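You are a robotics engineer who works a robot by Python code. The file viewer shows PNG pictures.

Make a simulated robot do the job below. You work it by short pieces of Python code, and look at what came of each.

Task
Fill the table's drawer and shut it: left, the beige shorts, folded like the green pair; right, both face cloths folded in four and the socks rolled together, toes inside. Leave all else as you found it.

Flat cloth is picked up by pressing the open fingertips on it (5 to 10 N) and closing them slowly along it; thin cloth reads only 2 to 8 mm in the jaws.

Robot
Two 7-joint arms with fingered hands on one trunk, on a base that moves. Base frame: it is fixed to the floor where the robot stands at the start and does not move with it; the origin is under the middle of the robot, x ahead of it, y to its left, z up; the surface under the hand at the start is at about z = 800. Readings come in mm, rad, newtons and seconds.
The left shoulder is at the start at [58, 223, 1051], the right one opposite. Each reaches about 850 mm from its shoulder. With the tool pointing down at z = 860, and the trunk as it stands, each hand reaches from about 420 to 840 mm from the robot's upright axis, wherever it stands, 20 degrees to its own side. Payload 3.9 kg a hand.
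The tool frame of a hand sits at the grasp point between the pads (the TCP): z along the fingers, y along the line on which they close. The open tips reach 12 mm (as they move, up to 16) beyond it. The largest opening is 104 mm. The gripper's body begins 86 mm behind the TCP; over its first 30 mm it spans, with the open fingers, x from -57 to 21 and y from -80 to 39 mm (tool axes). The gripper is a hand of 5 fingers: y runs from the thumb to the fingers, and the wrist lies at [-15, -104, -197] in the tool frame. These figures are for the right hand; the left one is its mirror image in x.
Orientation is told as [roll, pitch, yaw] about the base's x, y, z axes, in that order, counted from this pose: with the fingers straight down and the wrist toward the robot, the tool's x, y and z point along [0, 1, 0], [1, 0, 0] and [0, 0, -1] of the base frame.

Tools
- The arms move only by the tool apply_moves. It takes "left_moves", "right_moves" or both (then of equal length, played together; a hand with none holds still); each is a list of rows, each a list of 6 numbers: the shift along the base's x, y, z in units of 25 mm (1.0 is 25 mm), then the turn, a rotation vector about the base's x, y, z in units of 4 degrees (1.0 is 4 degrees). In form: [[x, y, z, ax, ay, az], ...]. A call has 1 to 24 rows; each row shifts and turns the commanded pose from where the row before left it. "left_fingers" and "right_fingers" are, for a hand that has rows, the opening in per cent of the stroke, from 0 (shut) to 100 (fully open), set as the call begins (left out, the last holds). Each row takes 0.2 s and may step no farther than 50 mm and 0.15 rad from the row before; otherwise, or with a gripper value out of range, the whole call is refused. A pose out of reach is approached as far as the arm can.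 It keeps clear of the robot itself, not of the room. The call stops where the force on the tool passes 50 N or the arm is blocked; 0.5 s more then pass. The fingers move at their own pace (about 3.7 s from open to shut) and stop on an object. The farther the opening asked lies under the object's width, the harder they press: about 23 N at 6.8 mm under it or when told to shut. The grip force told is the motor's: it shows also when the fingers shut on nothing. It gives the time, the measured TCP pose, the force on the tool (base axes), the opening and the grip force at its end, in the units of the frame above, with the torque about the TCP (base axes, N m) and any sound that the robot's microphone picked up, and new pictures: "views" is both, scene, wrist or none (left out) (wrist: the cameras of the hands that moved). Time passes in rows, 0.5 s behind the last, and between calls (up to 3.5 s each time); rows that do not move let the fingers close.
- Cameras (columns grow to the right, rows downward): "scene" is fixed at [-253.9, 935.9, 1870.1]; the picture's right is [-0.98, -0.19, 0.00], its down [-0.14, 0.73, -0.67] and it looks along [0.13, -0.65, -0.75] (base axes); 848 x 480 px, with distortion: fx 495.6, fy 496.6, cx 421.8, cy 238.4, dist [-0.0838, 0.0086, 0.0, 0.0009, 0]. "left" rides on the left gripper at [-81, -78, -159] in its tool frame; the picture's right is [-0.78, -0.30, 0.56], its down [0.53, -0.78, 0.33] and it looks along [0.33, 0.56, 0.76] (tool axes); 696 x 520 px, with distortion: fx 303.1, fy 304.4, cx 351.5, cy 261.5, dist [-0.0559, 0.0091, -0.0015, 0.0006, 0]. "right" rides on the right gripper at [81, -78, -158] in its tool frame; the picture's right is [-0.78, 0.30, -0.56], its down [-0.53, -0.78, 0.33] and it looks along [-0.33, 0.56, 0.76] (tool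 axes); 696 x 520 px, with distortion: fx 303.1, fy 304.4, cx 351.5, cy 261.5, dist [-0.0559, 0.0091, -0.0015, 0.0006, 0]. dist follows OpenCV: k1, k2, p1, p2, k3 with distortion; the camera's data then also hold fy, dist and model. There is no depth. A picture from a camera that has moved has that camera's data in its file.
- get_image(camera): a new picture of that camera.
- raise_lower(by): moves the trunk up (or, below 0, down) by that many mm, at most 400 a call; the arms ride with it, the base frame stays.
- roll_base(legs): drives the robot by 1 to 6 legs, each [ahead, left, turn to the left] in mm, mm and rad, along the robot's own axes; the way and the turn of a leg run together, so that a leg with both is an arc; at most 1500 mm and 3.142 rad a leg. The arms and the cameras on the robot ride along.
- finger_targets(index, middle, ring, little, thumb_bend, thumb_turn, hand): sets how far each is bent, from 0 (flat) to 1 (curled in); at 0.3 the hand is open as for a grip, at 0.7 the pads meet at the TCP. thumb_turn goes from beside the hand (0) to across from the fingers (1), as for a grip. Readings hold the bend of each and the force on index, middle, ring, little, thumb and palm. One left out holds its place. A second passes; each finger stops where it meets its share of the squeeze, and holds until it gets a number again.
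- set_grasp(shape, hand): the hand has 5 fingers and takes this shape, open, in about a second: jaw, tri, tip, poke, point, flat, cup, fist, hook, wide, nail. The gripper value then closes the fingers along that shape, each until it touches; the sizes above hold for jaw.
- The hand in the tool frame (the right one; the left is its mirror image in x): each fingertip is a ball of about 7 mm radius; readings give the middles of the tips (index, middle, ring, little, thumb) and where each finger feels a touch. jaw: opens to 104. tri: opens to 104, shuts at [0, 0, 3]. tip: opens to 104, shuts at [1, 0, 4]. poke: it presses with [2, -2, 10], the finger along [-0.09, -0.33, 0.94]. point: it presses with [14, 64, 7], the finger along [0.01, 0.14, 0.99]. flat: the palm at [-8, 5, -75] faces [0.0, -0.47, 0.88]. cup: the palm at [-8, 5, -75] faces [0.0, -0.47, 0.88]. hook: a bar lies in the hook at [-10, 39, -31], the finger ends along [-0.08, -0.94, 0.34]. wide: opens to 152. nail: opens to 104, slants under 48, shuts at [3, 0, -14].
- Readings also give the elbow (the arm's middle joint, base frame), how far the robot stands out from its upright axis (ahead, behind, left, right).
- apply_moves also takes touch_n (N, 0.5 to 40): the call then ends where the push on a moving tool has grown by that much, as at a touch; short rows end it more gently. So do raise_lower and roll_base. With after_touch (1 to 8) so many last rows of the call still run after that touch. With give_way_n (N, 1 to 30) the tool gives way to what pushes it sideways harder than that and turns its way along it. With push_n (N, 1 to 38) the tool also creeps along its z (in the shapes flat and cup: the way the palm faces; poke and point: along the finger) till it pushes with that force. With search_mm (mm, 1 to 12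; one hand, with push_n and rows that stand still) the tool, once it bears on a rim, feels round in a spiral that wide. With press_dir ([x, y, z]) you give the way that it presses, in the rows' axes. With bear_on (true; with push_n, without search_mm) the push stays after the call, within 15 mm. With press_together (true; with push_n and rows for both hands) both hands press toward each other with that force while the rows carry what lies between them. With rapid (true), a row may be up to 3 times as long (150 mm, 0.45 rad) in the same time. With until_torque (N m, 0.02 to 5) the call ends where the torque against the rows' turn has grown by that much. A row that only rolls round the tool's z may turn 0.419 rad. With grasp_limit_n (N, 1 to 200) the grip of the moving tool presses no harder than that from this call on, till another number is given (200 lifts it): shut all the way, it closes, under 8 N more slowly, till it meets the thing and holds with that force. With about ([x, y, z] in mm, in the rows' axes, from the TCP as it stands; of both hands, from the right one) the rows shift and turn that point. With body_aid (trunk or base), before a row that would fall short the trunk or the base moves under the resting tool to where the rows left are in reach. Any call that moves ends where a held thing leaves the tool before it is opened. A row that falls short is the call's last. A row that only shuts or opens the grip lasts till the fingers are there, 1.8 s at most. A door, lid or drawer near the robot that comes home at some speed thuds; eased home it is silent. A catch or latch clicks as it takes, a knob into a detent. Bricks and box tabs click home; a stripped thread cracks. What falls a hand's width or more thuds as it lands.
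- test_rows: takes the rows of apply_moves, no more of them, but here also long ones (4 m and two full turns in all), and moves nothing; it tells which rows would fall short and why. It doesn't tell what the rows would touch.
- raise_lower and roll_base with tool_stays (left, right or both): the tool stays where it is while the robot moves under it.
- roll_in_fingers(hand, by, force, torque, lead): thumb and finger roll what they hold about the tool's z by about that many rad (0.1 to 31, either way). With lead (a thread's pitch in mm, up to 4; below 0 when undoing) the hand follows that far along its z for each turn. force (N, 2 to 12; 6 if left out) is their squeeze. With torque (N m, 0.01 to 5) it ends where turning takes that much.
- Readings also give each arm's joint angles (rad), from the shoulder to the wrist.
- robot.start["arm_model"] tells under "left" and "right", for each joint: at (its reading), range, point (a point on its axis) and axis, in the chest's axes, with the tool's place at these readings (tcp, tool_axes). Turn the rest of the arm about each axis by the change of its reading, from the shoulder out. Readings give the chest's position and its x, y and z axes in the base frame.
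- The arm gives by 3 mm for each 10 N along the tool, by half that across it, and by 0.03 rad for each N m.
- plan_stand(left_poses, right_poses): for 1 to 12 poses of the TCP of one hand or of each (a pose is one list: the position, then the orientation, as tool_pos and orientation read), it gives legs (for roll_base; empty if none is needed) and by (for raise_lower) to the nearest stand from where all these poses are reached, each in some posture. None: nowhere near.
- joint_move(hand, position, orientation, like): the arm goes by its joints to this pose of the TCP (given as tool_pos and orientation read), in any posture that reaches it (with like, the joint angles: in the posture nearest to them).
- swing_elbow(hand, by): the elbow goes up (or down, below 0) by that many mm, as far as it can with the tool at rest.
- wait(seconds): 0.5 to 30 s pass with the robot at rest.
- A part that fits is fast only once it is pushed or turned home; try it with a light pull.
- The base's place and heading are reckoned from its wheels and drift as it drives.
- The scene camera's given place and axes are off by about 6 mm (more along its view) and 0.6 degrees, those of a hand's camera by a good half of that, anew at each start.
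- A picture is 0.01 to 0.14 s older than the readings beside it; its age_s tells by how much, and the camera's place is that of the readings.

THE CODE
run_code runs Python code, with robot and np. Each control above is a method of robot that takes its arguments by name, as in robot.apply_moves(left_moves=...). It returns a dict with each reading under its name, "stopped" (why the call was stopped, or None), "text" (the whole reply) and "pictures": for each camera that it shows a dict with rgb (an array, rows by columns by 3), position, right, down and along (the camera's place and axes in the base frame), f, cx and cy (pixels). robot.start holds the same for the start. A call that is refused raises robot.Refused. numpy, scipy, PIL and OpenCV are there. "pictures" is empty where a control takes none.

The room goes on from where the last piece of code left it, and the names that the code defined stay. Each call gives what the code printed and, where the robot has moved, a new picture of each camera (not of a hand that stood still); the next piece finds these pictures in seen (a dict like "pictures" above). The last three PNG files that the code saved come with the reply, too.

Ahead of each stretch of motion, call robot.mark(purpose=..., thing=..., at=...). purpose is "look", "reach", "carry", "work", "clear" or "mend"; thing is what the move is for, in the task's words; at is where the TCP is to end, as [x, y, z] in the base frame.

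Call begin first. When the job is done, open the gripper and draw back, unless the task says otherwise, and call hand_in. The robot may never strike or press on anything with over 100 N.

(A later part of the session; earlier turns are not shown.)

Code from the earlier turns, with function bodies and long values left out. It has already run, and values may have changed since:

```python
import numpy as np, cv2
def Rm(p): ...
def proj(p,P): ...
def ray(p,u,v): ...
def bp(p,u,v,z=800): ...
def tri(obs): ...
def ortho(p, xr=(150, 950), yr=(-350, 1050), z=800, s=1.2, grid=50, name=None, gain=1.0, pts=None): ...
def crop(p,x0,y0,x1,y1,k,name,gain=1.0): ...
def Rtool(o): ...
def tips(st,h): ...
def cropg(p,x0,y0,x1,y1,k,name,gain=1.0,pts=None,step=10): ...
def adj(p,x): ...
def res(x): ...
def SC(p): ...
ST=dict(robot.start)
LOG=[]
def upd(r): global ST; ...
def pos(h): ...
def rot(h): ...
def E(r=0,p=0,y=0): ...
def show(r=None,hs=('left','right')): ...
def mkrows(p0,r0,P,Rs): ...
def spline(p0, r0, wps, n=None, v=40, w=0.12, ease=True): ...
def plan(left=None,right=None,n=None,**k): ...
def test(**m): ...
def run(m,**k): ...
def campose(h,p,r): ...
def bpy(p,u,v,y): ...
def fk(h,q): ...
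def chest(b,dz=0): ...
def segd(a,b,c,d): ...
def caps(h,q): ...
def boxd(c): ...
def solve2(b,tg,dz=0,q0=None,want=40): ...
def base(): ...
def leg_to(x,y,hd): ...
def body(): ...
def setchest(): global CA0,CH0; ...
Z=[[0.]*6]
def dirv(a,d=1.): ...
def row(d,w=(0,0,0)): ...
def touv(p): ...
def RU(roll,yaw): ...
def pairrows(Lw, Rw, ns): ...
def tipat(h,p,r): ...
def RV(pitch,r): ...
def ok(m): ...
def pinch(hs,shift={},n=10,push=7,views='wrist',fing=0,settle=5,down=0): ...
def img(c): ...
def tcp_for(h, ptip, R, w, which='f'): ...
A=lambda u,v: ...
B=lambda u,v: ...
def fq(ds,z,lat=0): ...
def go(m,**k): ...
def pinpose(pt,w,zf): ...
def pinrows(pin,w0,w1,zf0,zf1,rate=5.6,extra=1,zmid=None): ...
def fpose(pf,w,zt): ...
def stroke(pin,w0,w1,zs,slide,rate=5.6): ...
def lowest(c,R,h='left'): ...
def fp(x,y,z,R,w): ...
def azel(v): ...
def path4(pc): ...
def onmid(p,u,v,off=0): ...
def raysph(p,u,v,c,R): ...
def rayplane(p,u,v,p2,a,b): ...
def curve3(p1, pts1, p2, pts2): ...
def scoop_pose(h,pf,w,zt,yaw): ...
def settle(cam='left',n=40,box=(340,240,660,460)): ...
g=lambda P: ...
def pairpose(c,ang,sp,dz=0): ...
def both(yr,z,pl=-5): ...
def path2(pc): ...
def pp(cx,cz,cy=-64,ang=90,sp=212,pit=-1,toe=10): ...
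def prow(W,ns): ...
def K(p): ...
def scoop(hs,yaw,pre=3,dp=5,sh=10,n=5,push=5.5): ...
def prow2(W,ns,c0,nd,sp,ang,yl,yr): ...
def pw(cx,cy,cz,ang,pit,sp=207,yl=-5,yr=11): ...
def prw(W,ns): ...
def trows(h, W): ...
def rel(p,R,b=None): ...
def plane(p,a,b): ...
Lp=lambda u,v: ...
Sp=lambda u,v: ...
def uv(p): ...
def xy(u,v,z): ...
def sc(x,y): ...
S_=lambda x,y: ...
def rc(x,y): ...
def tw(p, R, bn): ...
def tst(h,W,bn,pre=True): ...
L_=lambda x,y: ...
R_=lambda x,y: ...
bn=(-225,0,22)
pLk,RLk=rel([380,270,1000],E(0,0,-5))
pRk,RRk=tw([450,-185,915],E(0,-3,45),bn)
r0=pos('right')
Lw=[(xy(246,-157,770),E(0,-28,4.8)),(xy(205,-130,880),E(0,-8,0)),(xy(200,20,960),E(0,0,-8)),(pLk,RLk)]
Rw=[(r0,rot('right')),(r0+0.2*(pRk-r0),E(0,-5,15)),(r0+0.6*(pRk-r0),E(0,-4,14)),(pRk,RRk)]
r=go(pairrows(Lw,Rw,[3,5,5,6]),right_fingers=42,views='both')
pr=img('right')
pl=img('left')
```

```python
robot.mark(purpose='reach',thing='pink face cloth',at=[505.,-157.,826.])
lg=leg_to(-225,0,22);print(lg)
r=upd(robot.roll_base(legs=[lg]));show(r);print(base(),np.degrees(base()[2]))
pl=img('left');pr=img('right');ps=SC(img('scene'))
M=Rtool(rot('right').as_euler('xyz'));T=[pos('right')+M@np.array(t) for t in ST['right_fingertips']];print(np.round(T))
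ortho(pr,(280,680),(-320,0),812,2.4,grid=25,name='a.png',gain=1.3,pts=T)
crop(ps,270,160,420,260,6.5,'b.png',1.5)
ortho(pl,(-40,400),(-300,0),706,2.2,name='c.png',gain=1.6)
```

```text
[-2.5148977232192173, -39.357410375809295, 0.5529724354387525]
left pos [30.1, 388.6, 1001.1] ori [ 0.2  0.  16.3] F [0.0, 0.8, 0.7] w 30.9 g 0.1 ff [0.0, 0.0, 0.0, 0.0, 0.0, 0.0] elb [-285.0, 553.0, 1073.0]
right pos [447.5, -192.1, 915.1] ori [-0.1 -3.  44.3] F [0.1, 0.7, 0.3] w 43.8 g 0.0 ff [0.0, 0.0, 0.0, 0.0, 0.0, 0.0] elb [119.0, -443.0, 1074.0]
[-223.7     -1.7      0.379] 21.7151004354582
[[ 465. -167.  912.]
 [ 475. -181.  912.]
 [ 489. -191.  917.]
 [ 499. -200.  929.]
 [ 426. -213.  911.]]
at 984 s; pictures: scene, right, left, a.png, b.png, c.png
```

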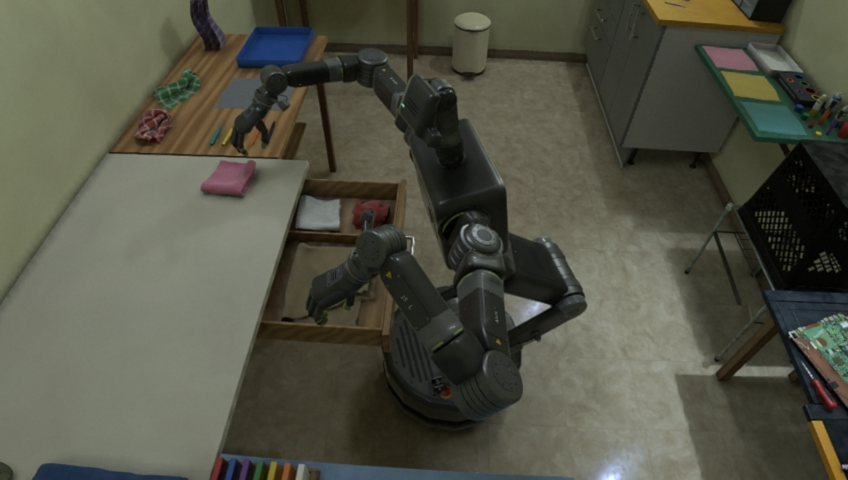

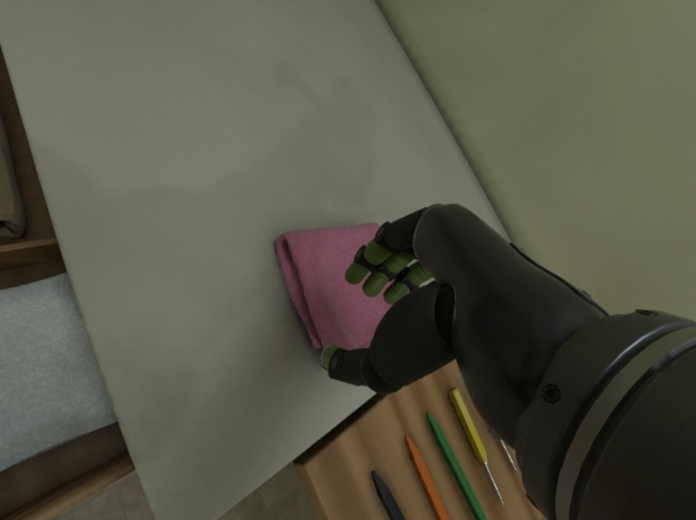

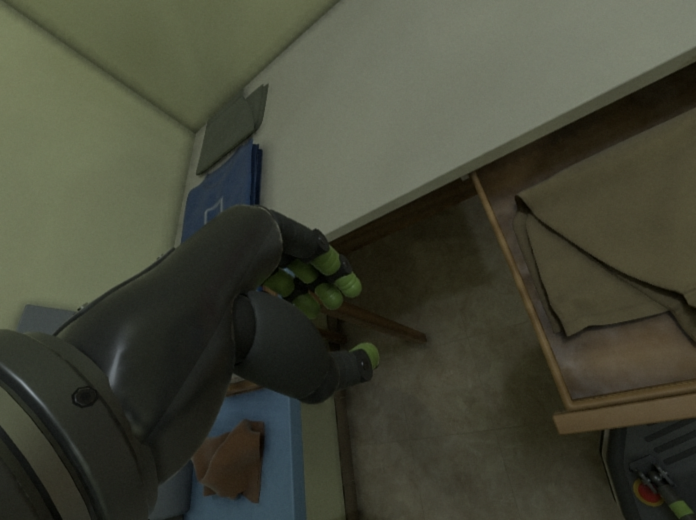

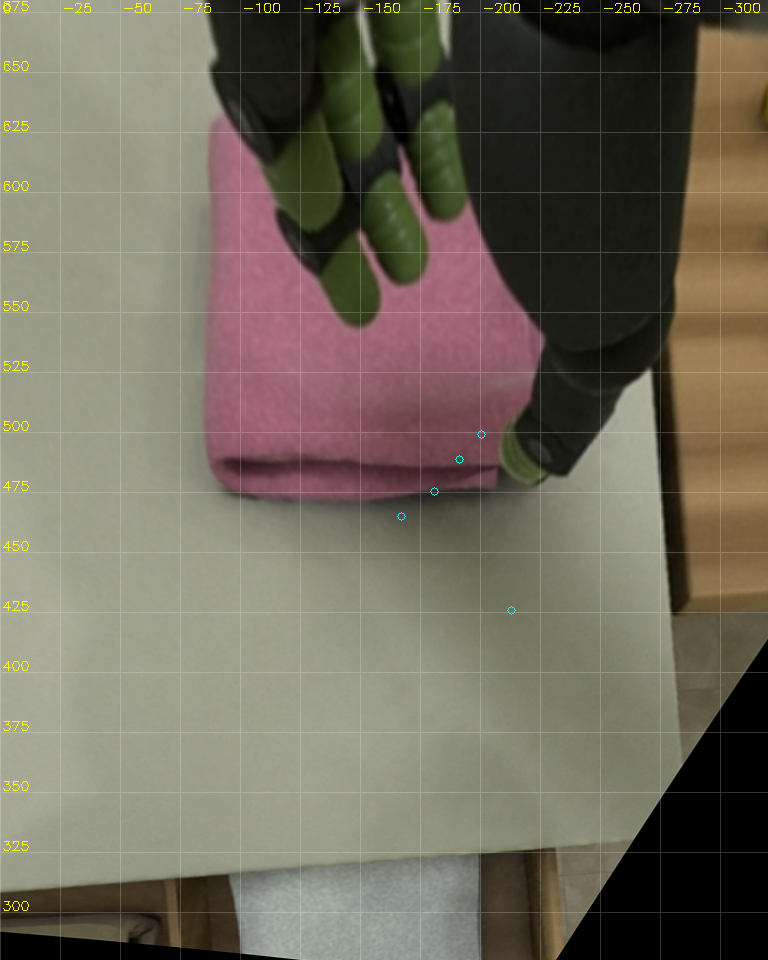

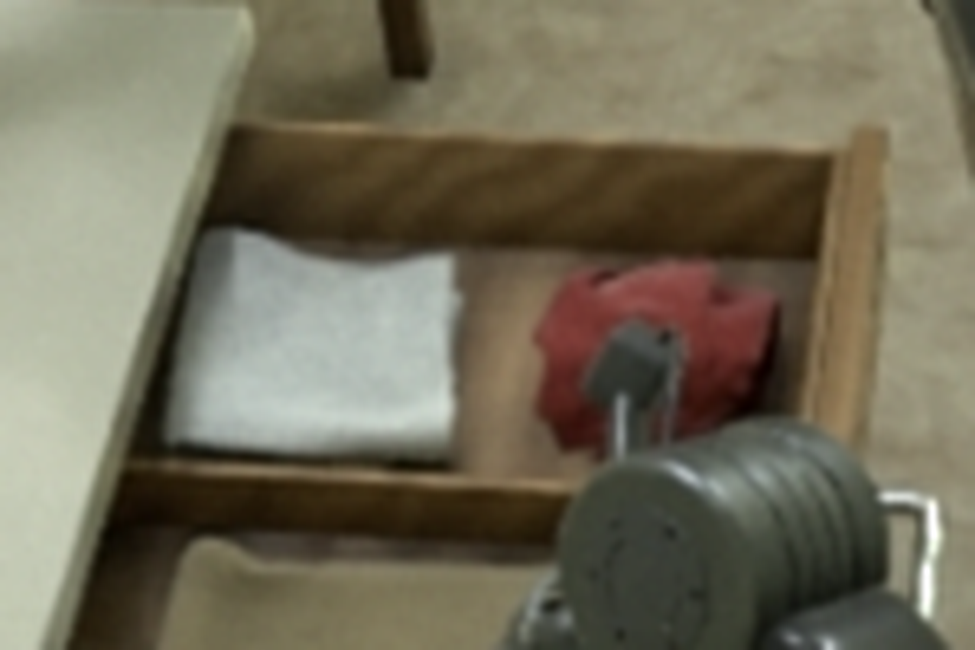

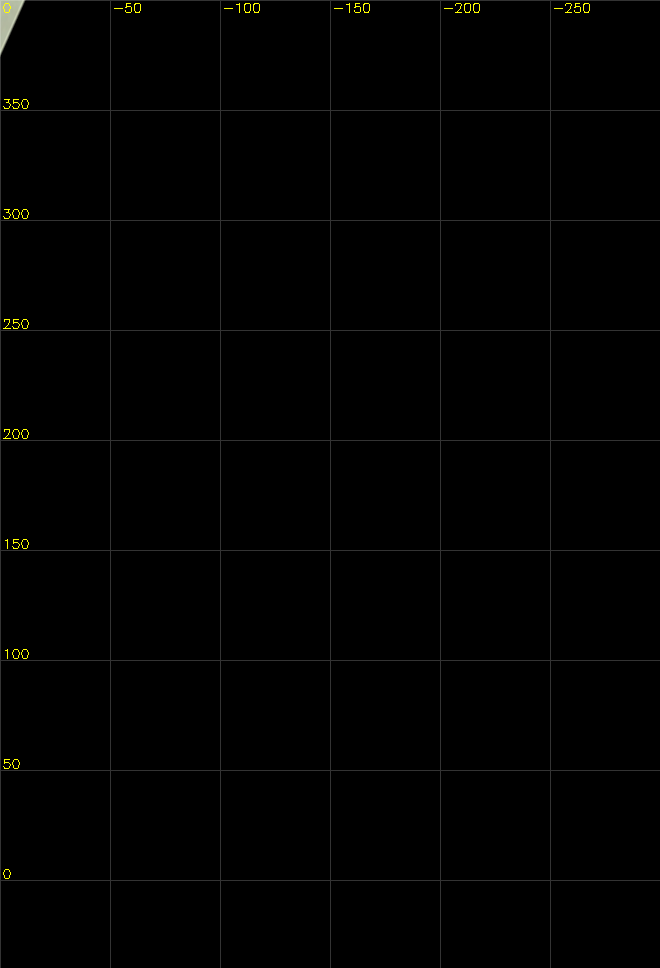

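```python
Rq=E(0,-1.5,45)
r=go(pairrows([([515,-162,870],Rq),([529,-156,838],Rq),([530,-156,826],Rq)],None,[1,1,1]) if False else pairrows(None,[([512,-163,872],Rq),([529,-156,842],Rq),([530,-156,827],Rq)],[3,2,2]));show(r,['right'])
robot.mark(purpose='work',thing='pink face cloth',at=[397.,-156.,825.])
st=[3,7,12,16,17,17,17,17,14,9,4]
r=upd(robot.apply_moves(right_moves=Z*3+[row((-d,0,0)) for d in st],push_n=3,press_dir=[0,0,-1],views='wrist'));show(r,['right'])
pr=img('right')
M=Rtool(rot('right').as_euler('xyz'));T=[pos('right')+M@np.array(t) for t in ST['right_fingertips']];print(np.round(T))
ortho(pr,(280,560),(-290,-30),812,3.2,grid=25,name='a.png',gain=1.3,pts=T)
```

```text
right pos [530.0, -155.7, 827.4] ori [ 0.1 -1.6 45. ] F [-0.4, 0.5, 2.0] w 43.8 g 0.0 ff [0.1, 0.1, 0.1, 0.1, 0.0, 0.0] elb [188.0, -370.0, 1058.0]
right pos [396.4, -156.5, 826.4] ori [ 0.1 -1.6 45. ] F [1.0, 1.1, 2.0] w 45.5 g 0.0 ff [0.1, 0.0, 0.0, 0.0, 0.0, 0.1] elb [109.0, -452.0, 1052.0]
[[ 413. -132.  823.]
 [ 424. -144.  824.]
 [ 438. -155.  828.]
 [ 448. -164.  839.]
 [ 375. -178.  823.]]
at 989 s; pictures: scene, right, a.png
```

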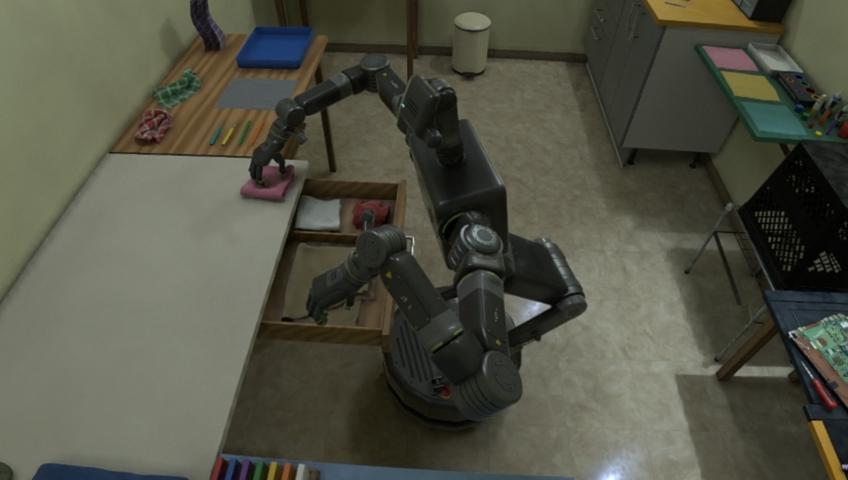

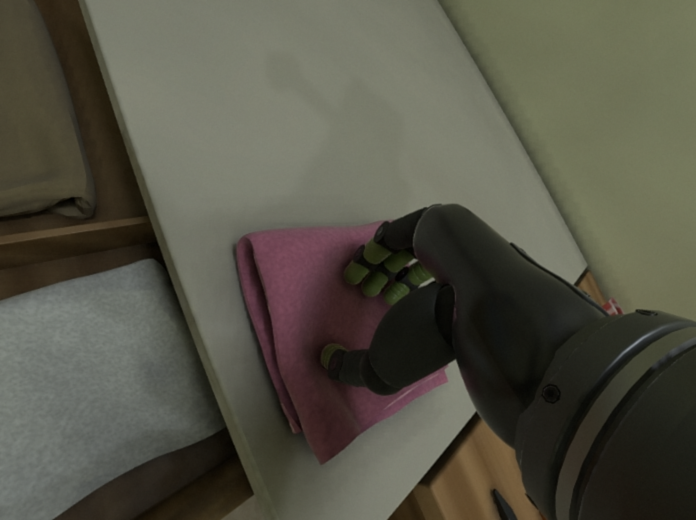

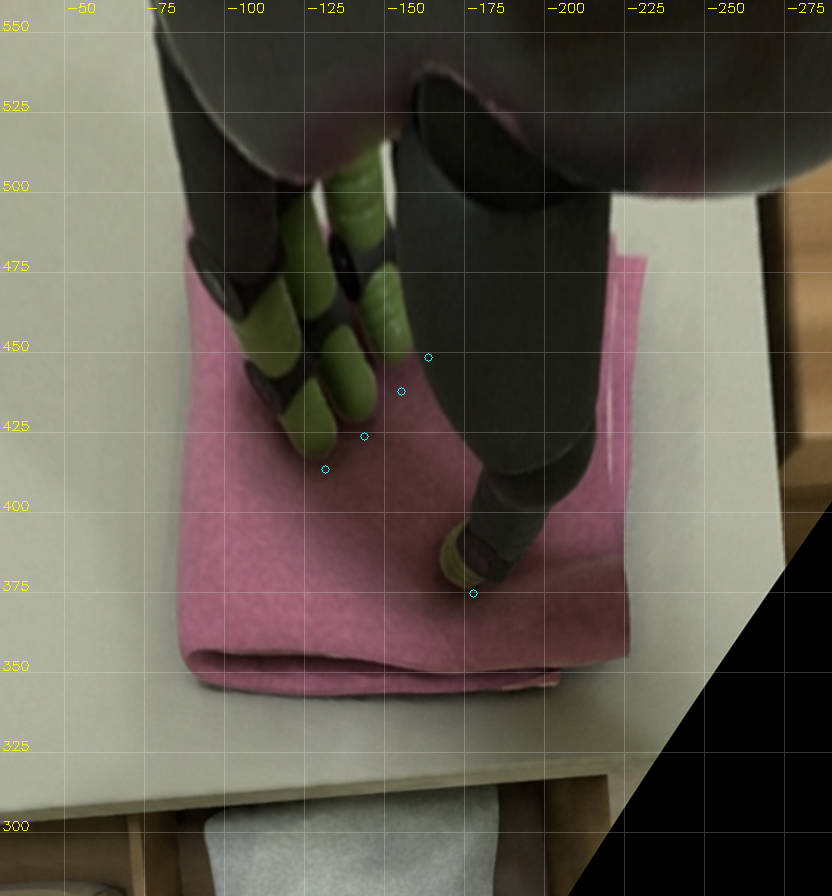

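```python
robot.mark(purpose='reach',thing='pink face cloth',at=[412.,-100.,818.])
Rs=E(0,14,89)
pS=tcp_for('right',[412,-73,808],Rs,44,'f');print(pS)
p=pos('right')
r=go(pairrows(None,[(p+[0,0,22],Rq),([406,-120,868],E(0,8,74)),(pS+[0,0,34],Rs)],[2,5,4]),views='both');show(r,['right'])
pr=img('right')
M=Rtool(rot('right').as_euler('xyz'));T=[pos('right')+M@np.array(t) for t in ST['right_fingertips']];print(np.round(T))
ortho(pr,(280,560),(-280,-20),814,3.2,grid=25,name='a.png',gain=1.3,pts=T)
```

```text
[ 411.52369155 -100.28769275  818.41177001]
right pos [411.3, -99.7, 851.0] ori [-0.2 14.  89.2] F [0.0, 1.3, 0.1] w 43.3 g 0.0 ff [0.0, 0.0, 0.0, 0.1, 0.1, 0.0] elb [196.0, -355.0, 1075.0]
[[ 406.  -72.  839.]
 [ 424.  -73.  841.]
 [ 440.  -71.  844.]
 [ 454.  -67.  855.]
 [ 411. -130.  856.]]
at 992 s; pictures: scene, right, a.png
```

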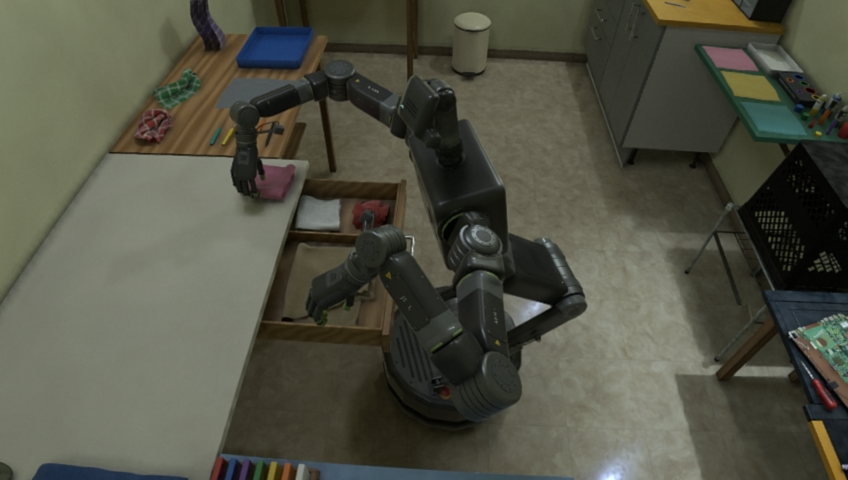

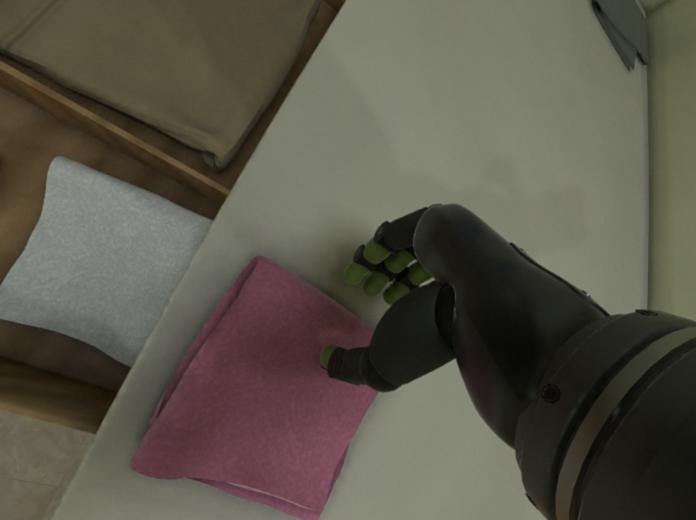

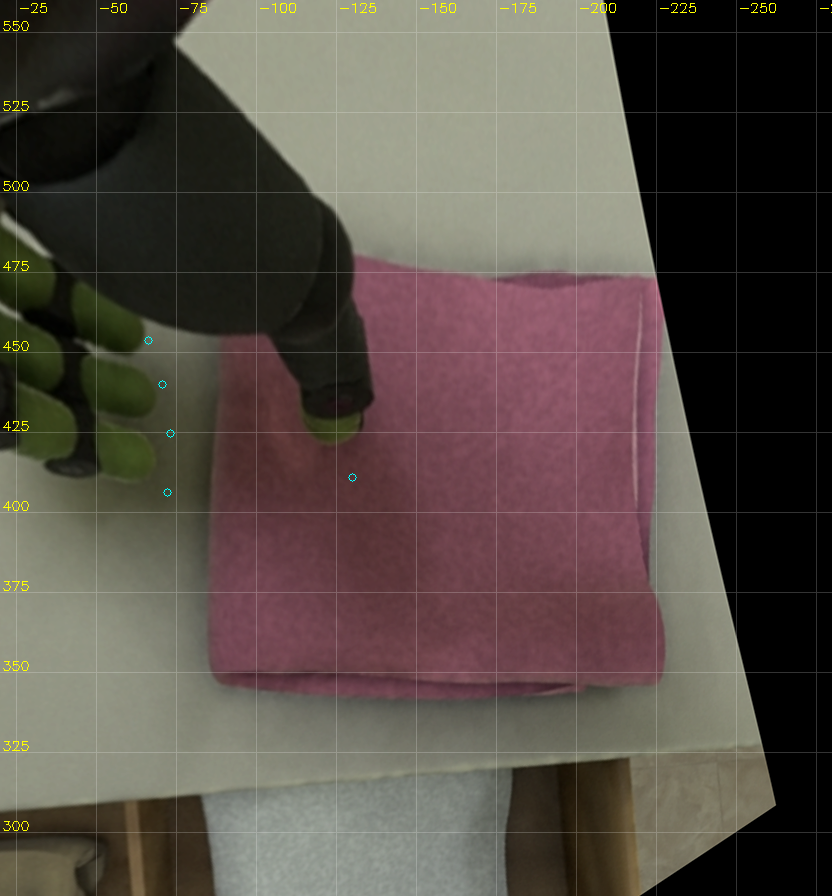

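```python
Rs=E(0,14,88)
r=go(pairrows(None,[(pS+[0,0,14],Rs),(pS+[0,0,3],Rs)],[2,3]))
r=upd(robot.apply_moves(right_moves=Z*6,push_n=6.3,press_dir=[0,0,-1],views='wrist'));show(r,['right'])
M=Rtool(rot('right').as_euler('xyz'));T=[pos('right')+M@np.array(t) for t in ST['right_fingertips']];print(np.round(T,1))
crop(r['pictures']['right'],130,180,480,520,2.6,'a.png',1.4)
ok=ST['right_finger forces'][0]+ST['right_finger forces'][1]>1
print(ok)
if ok:
    r=scoop(['right'],{'right':88},pre=0,dp=7,sh=14,n=6,push=6)
    pr=img('right');crop(pr,130,180,480,520,2.6,'b.png',1.4)
```

```text
right pos [412.0, -98.7, 818.7] ori [ 0.  13.8 88.1] F [-1.2, 1.4, 6.2] w 43.3 g 0.0 ff [5.2, 0.1, 0.1, 0.1, 0.1, 0.0] elb [198.0, -354.0, 1061.0]
[[ 406.9  -73.7  808.1]
 [ 423.6  -72.   807.8]
 [ 441.2  -70.4  812.1]
 [ 455.   -66.4  823.1]
 [ 410.9 -129.2  823.1]]
True
right pos [412.5, -113.4, 814.4] ori [-0.3 20.9 87.9] F [-0.8, 0.6, 6.6] w 0.0 g 23.1 ff [0.0, 0.1, 0.0, 0.1, 0.0, 0.0] elb [203.0, -346.0, 1067.0]
right [[6.3, 2.0, 3.4], [-9.6, 1.6, 5.1], [-28.0, 0.2, 0.6], [-43.6, 1.9, -11.9], [0.3, -17.9, 4.0]]
at 999 s; pictures: scene, right, a.png, b.png
```

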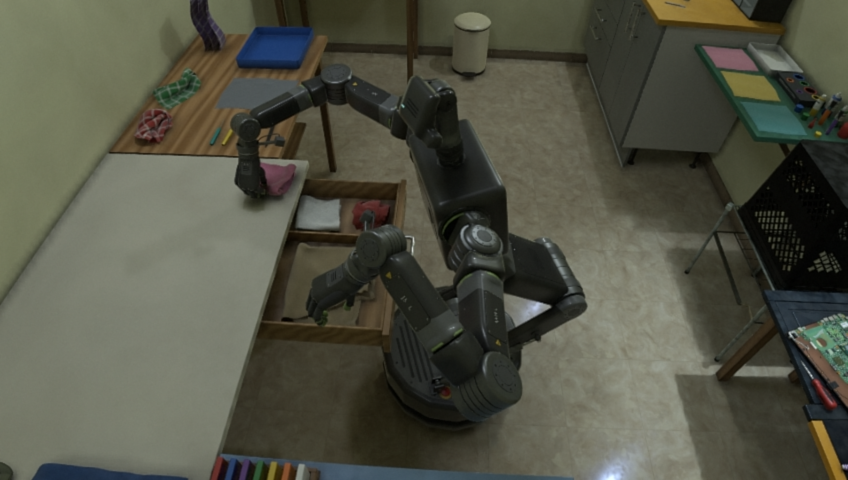

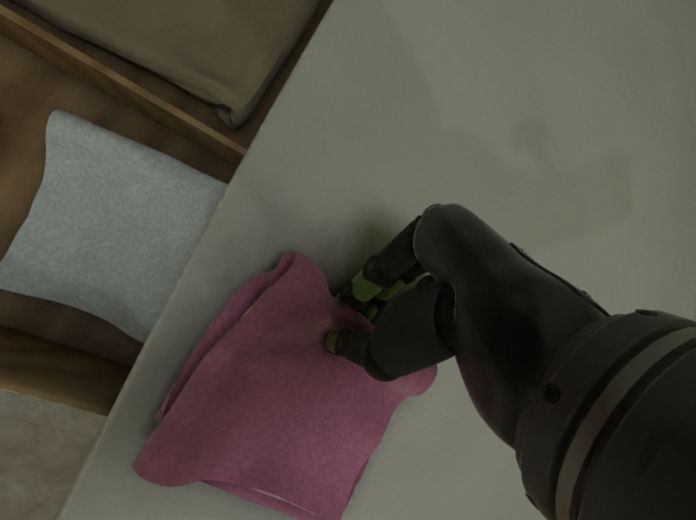

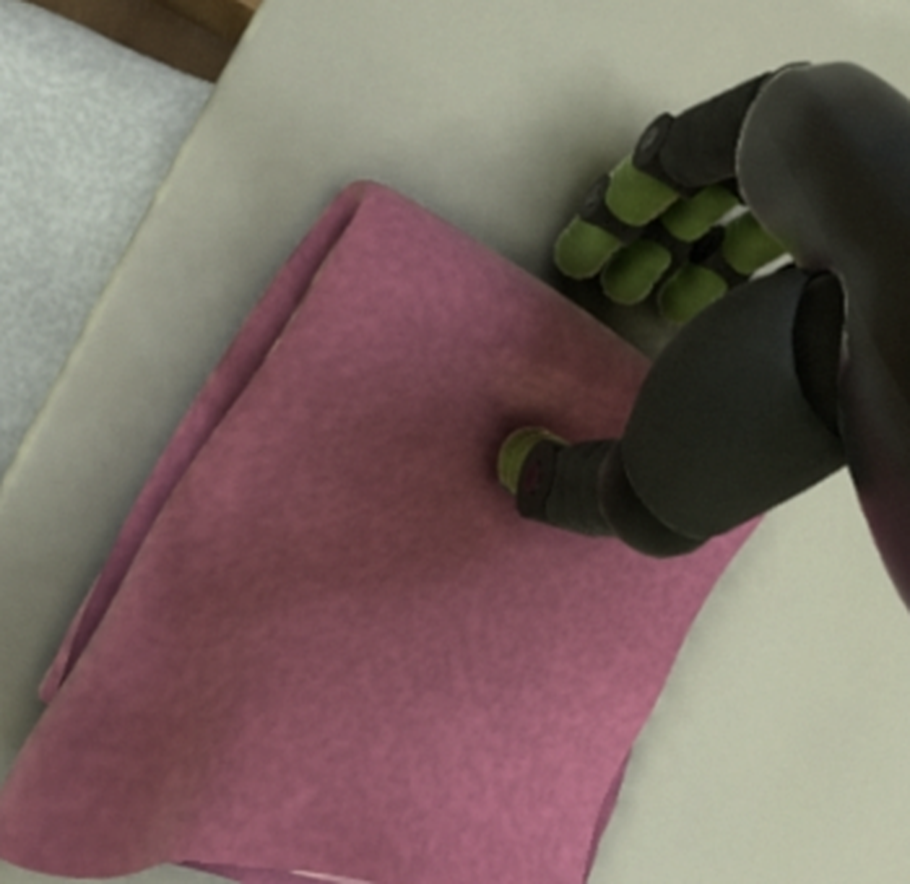

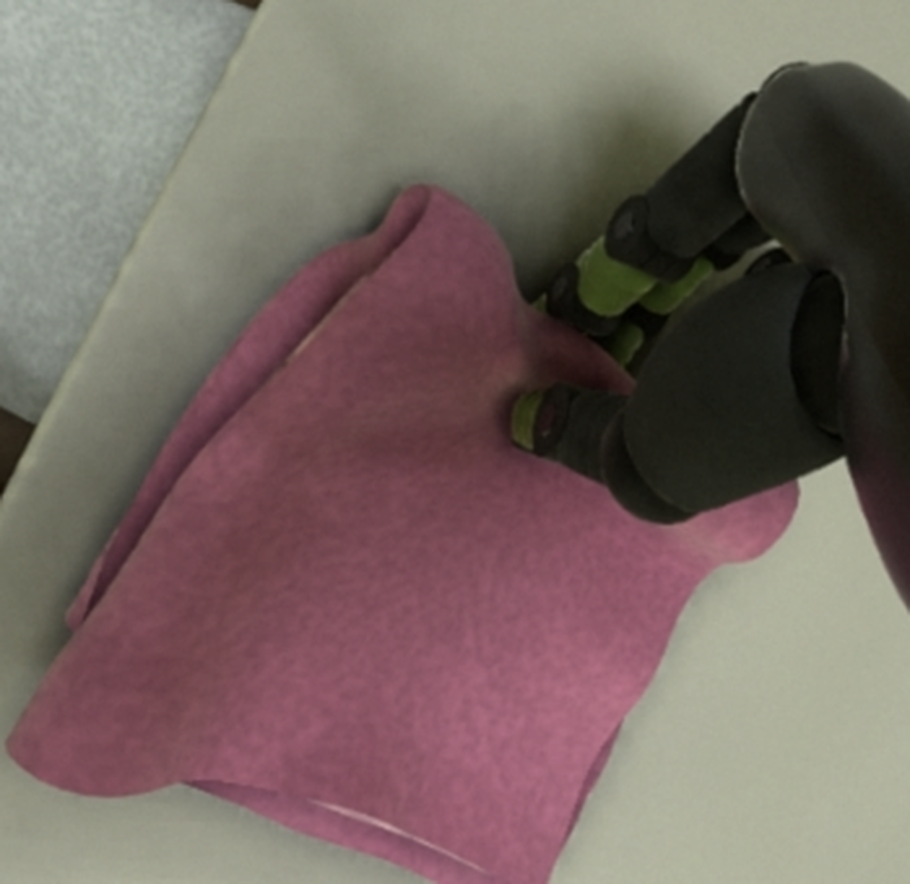

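```python
print('table edge',uv(bp(pr,332,2,800)),uv(bp(pr,108,418,800)))
print('divider right base',uv(bp(pr,5,75,692)),'top',uv(bp(pr,5,17,731)),uv(bp(pr,243,153,731)))
print('right wall top in',uv(bp(pr,2,368,757)),uv(bp(pr,110,405,757)),'base',uv(bp(pr,2,325,692)),uv(bp(pr,128,366,692)))
print('white',uv(bp(pr,53,111,712)),uv(bp(pr,226,183,712)),uv(bp(pr,2,290,706)),uv(bp(pr,143,343,712)))
robot.mark(purpose='carry',thing='pink face cloth',at=[float(x) for x in xy(238,-112,738)])
W=[([412,-123,846],E(0,19,88)),([408,-165,922],E(0,10,89)),([360,-165,962],E(0,3,91)),(xy(262,-170,950),E(0,-2,94)),(xy(240,-172,890),E(0,-3,94.8))]
r=go(pairrows(None,W,[3,4,3,5,4]),views='both');show(r,['right']);print(ST['right_fingertips'])
pr=settle('right',box=(130,240,400,520));crop(pr,0,100,500,520,2,'a.png',1.5)
ps=SC(img('scene'));crop(ps,260,120,420,260,6,'b.png',1.4)
```

```text
table edge [303.9  49.6 800. ] [ 304.4 -244.5  800. ]
divider right base [119.8 -84.8 692. ] top [127.5 -59.2 731. ] [296.7 -57.4 731. ]
right wall top in [ 238.7 -253.2  757. ] [ 298.7 -257.1  757. ] base [ 202.8 -252.3  692. ] [ 292.  -252.8  692. ]
white [167.4 -96.3 712. ] [294.7 -81.8 712. ] [ 197.7 -225.7  706. ] [ 295.8 -226.6  712. ]
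right pos [253.0, -153.0, 886.9] ori [ 0.4 -2.7 94.7] F [0.3, 1.7, -0.2] w 0.0 g 23.2 ff [0.1, 0.0, 0.0, 0.0, 0.0, 0.0] elb [67.0, -479.0, 1044.0]
[[5.9, 3.7, 5.7], [-11.4, 3.8, 5.2], [-28.0, 0.2, 0.6], [-43.6, 1.9, -11.9], [-0.4, -17.0, 3.3]]
pictures 10 last diff 0
at 1003 s; pictures: scene, right, a.png, b.png
```

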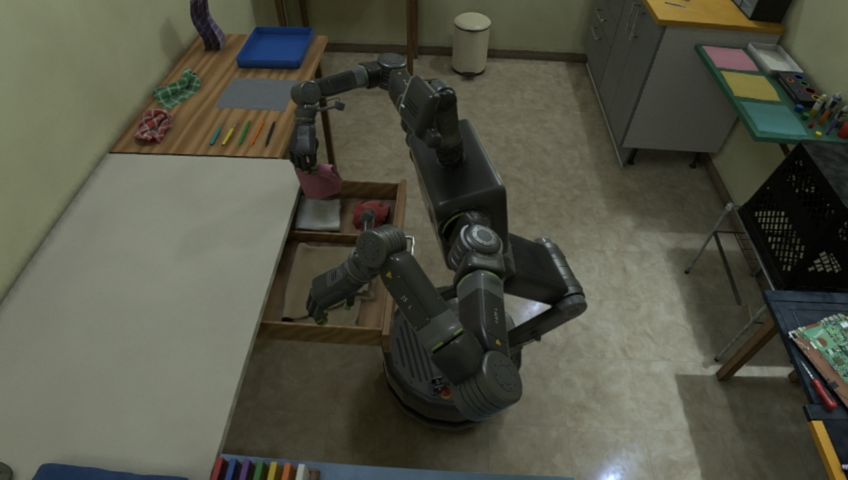

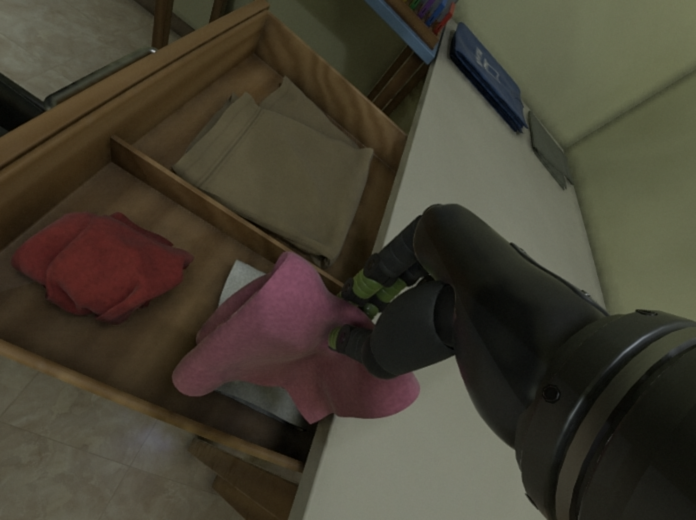

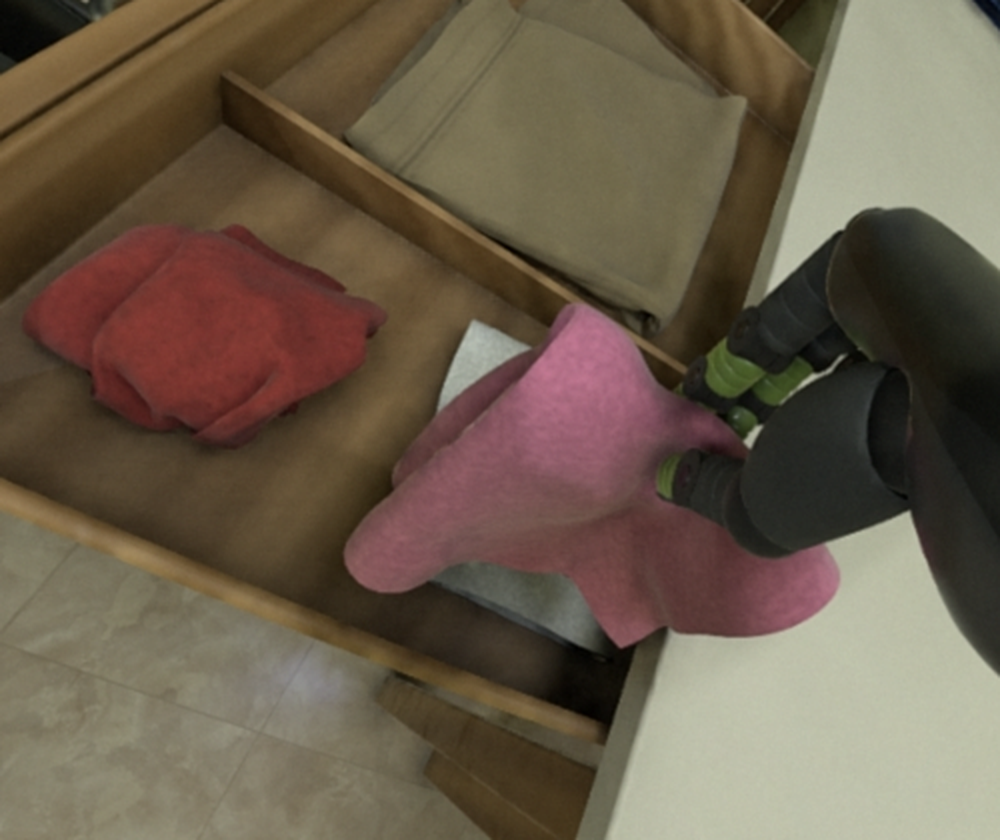

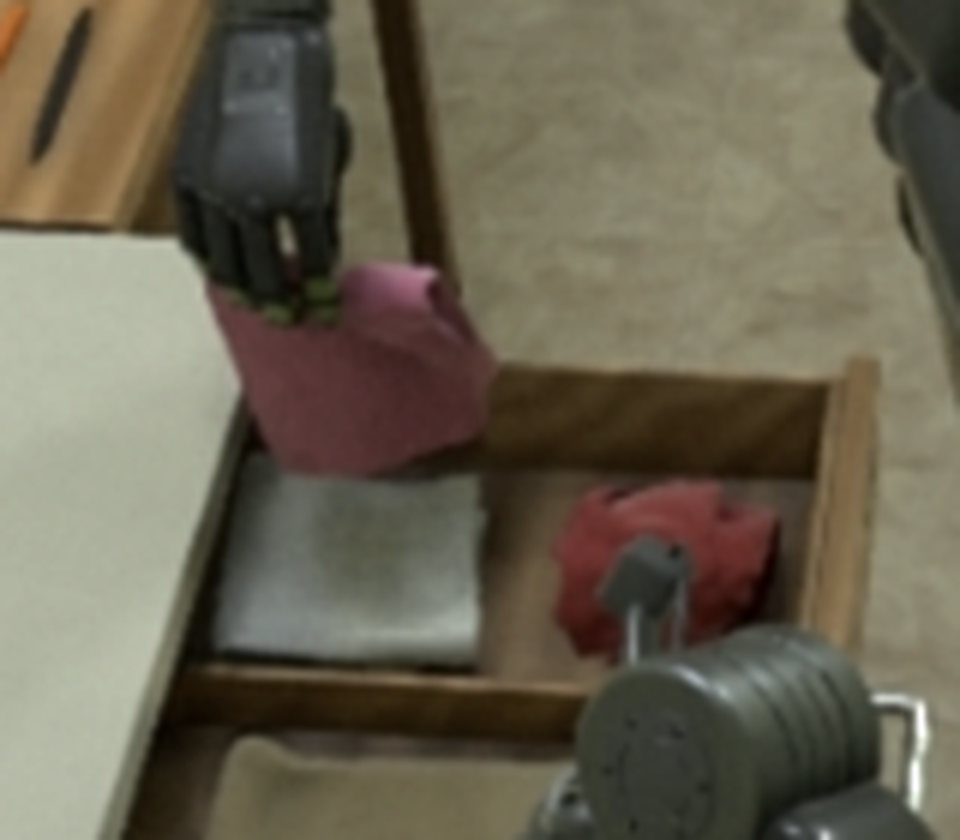

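```python
def S6(x,y): return (260+x/6,120+y/6)
def R2(x,y): return (x/2,100+y/2)
# scene -> odometry offset from drawer features
a=bp(ps,*S6(830,382),757);b=bp(ps,*S6(478,655),712)
print(uv(a),uv(b))
off=xy(167.4,-96.3,712)-b;print(off)
ps2=dict(ps);ps2['position']=np.array(ps['position'])+off
for nm,(s_,r_) in {'hemfar':((270,455),(620,647)),'hemnear_top':((497,365),(348,555)),'hemnear_bot':((483,435),(395,475)),'foldnear':((432,268),(575,305)),'foldfar':((205,285),(838,575))}.items():
    X,e=tri([(ps2,)+S6(*s_),(pr,)+R2(*r_)]);print(nm,uv(X),np.round(e,1))
print(uv(pos('right')))
print('edge',uv(bp(pr,*R2(668,632),800)),uv(bp(pr,*R2(640,640),772)),'wall',uv(bp(pr,*R2(2,478),757)),uv(bp(pr,*R2(605,725),757)),'div',uv(bp(pr,*R2(225,122),692)),uv(bp(pr,*R2(545,325),692)))
```

```text
[   7.9 -262.8  757. ] [171.9 -79.6 712. ]
[ -3.06371495 -17.05472568   0.        ]
hemfar [ 312.3 -216.6  730.1] [3.3 3.3]
hemnear_top [ 175.3 -232.8  793.8] [1.9 1.9]
hemnear_bot [ 176.8 -197.7  774.9] [2.7 2.7]
foldnear [ 183.9 -172.3  910.6] [1.1 1.1]
foldfar [ 313.7 -187.8  877.2] [2.5 2.5]
[ 239.3 -173.6  886.9]
edge [ 300.4 -213.6  800. ] [ 303.7 -216.3  772. ] wall [  68.2 -251.1  757. ] [ 307.6 -252.   757. ] div [ -1.3 -54.  692. ] [209.9 -54.9 692. ]
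at 1003 s; pictures: none, as the robot has not moved
```

```python
W=[(xy(226,-198,868),E(0,0,94.8)),(xy(225,-207,840),E(0,2,94.8)),(xy(226,-180,802),E(0,1,94.8)),(xy(228,-140,765),E(0,-2,94.8))]
r=go(pairrows(None,W,[3,3,4,4]),views='both');show(r,['right'])
pr=img('right');crop(pr,0,100,500,520,2,'a.png',1.5)
ps=SC(img('scene'));crop(ps,260,120,420,260,6,'b.png',1.4)
```

```text
right pos [238.5, -119.3, 765.6] ori [-0.2 -2.3 95.1] F [0.6, 0.9, -0.6] w 0.0 g 22.9 ff [0.0, 0.0, 0.0, 0.0, 0.1, 0.0] elb [88.0, -466.0, 1035.0]
at 1006 s; pictures: scene, right, a.png, b.png
```

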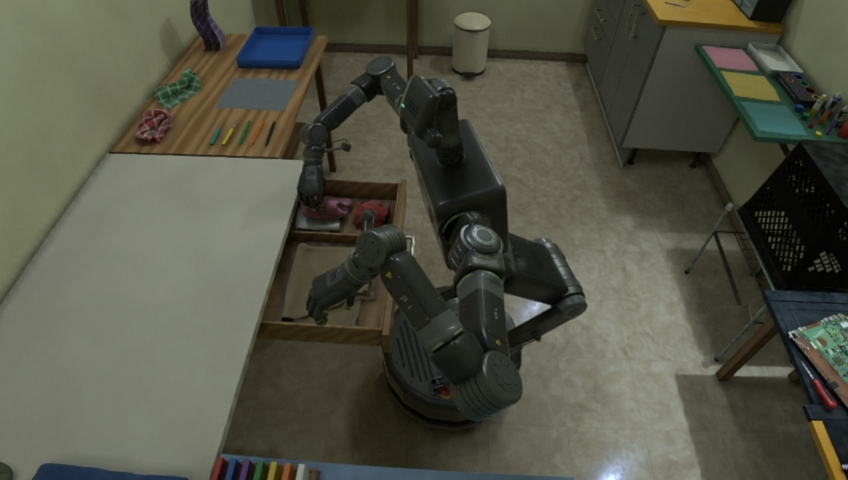

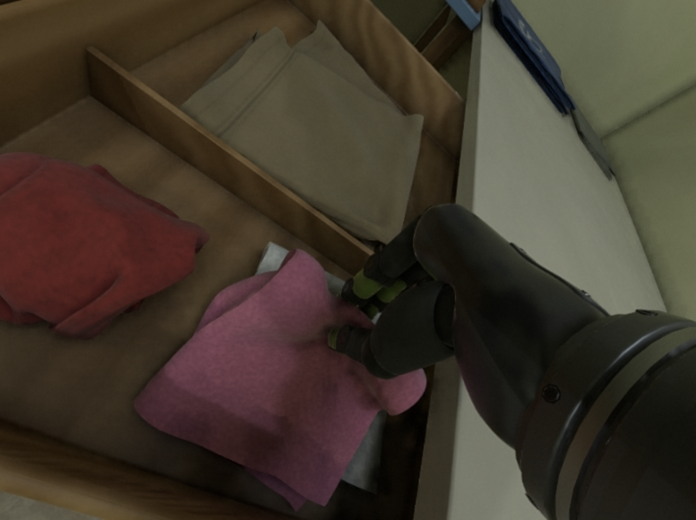

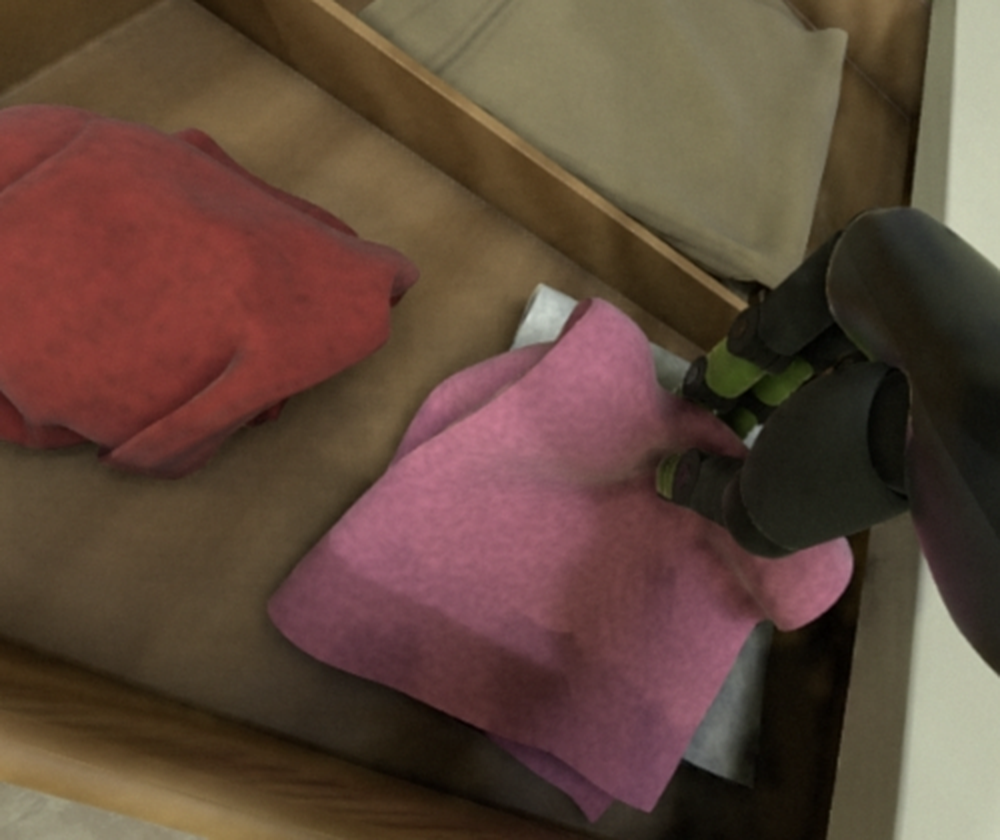

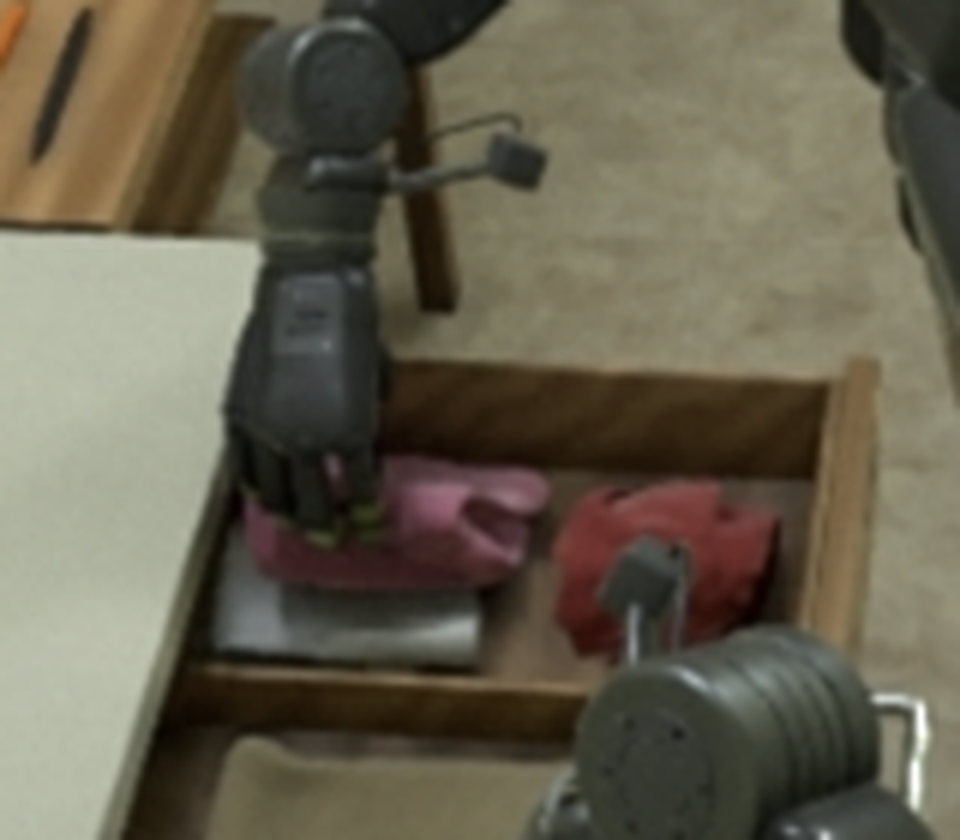

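```python
print([uv(bp(pr,*R2(*q),z)) for q,z in (((650,810),718),((593,820),708),((268,608),712))])
r=go(pairrows(None,[(xy(229,-114,738),E(0,-3,95.5))],[5]),views='both');show(r,['right'])
pr=img('right');crop(pr,0,100,500,520,2,'a.png',1.5)
ps=SC(img('scene'));crop(ps,260,120,420,260,6,'b.png',1.4)
ortho(pr,(100,380),(-270,-20),715,3.2,grid=25,name='c.png',gain=1.5)
```

```text
[array([ 279.4, -237.3,  718. ]), array([ 266.3, -245. ,  708. ]), array([ 149.9, -223.1,  712. ])]
right pos [237.7, -94.4, 738.4] ori [-0.1 -2.7 95.1] F [0.7, 1.0, 1.9] w 0.0 g 23.0 ff [0.0, 0.0, 0.0, 0.1, 0.0, 0.0] elb [112.0, -450.0, 1030.0]
at 1008 s; pictures: scene, right, a.png, b.png, c.png
```

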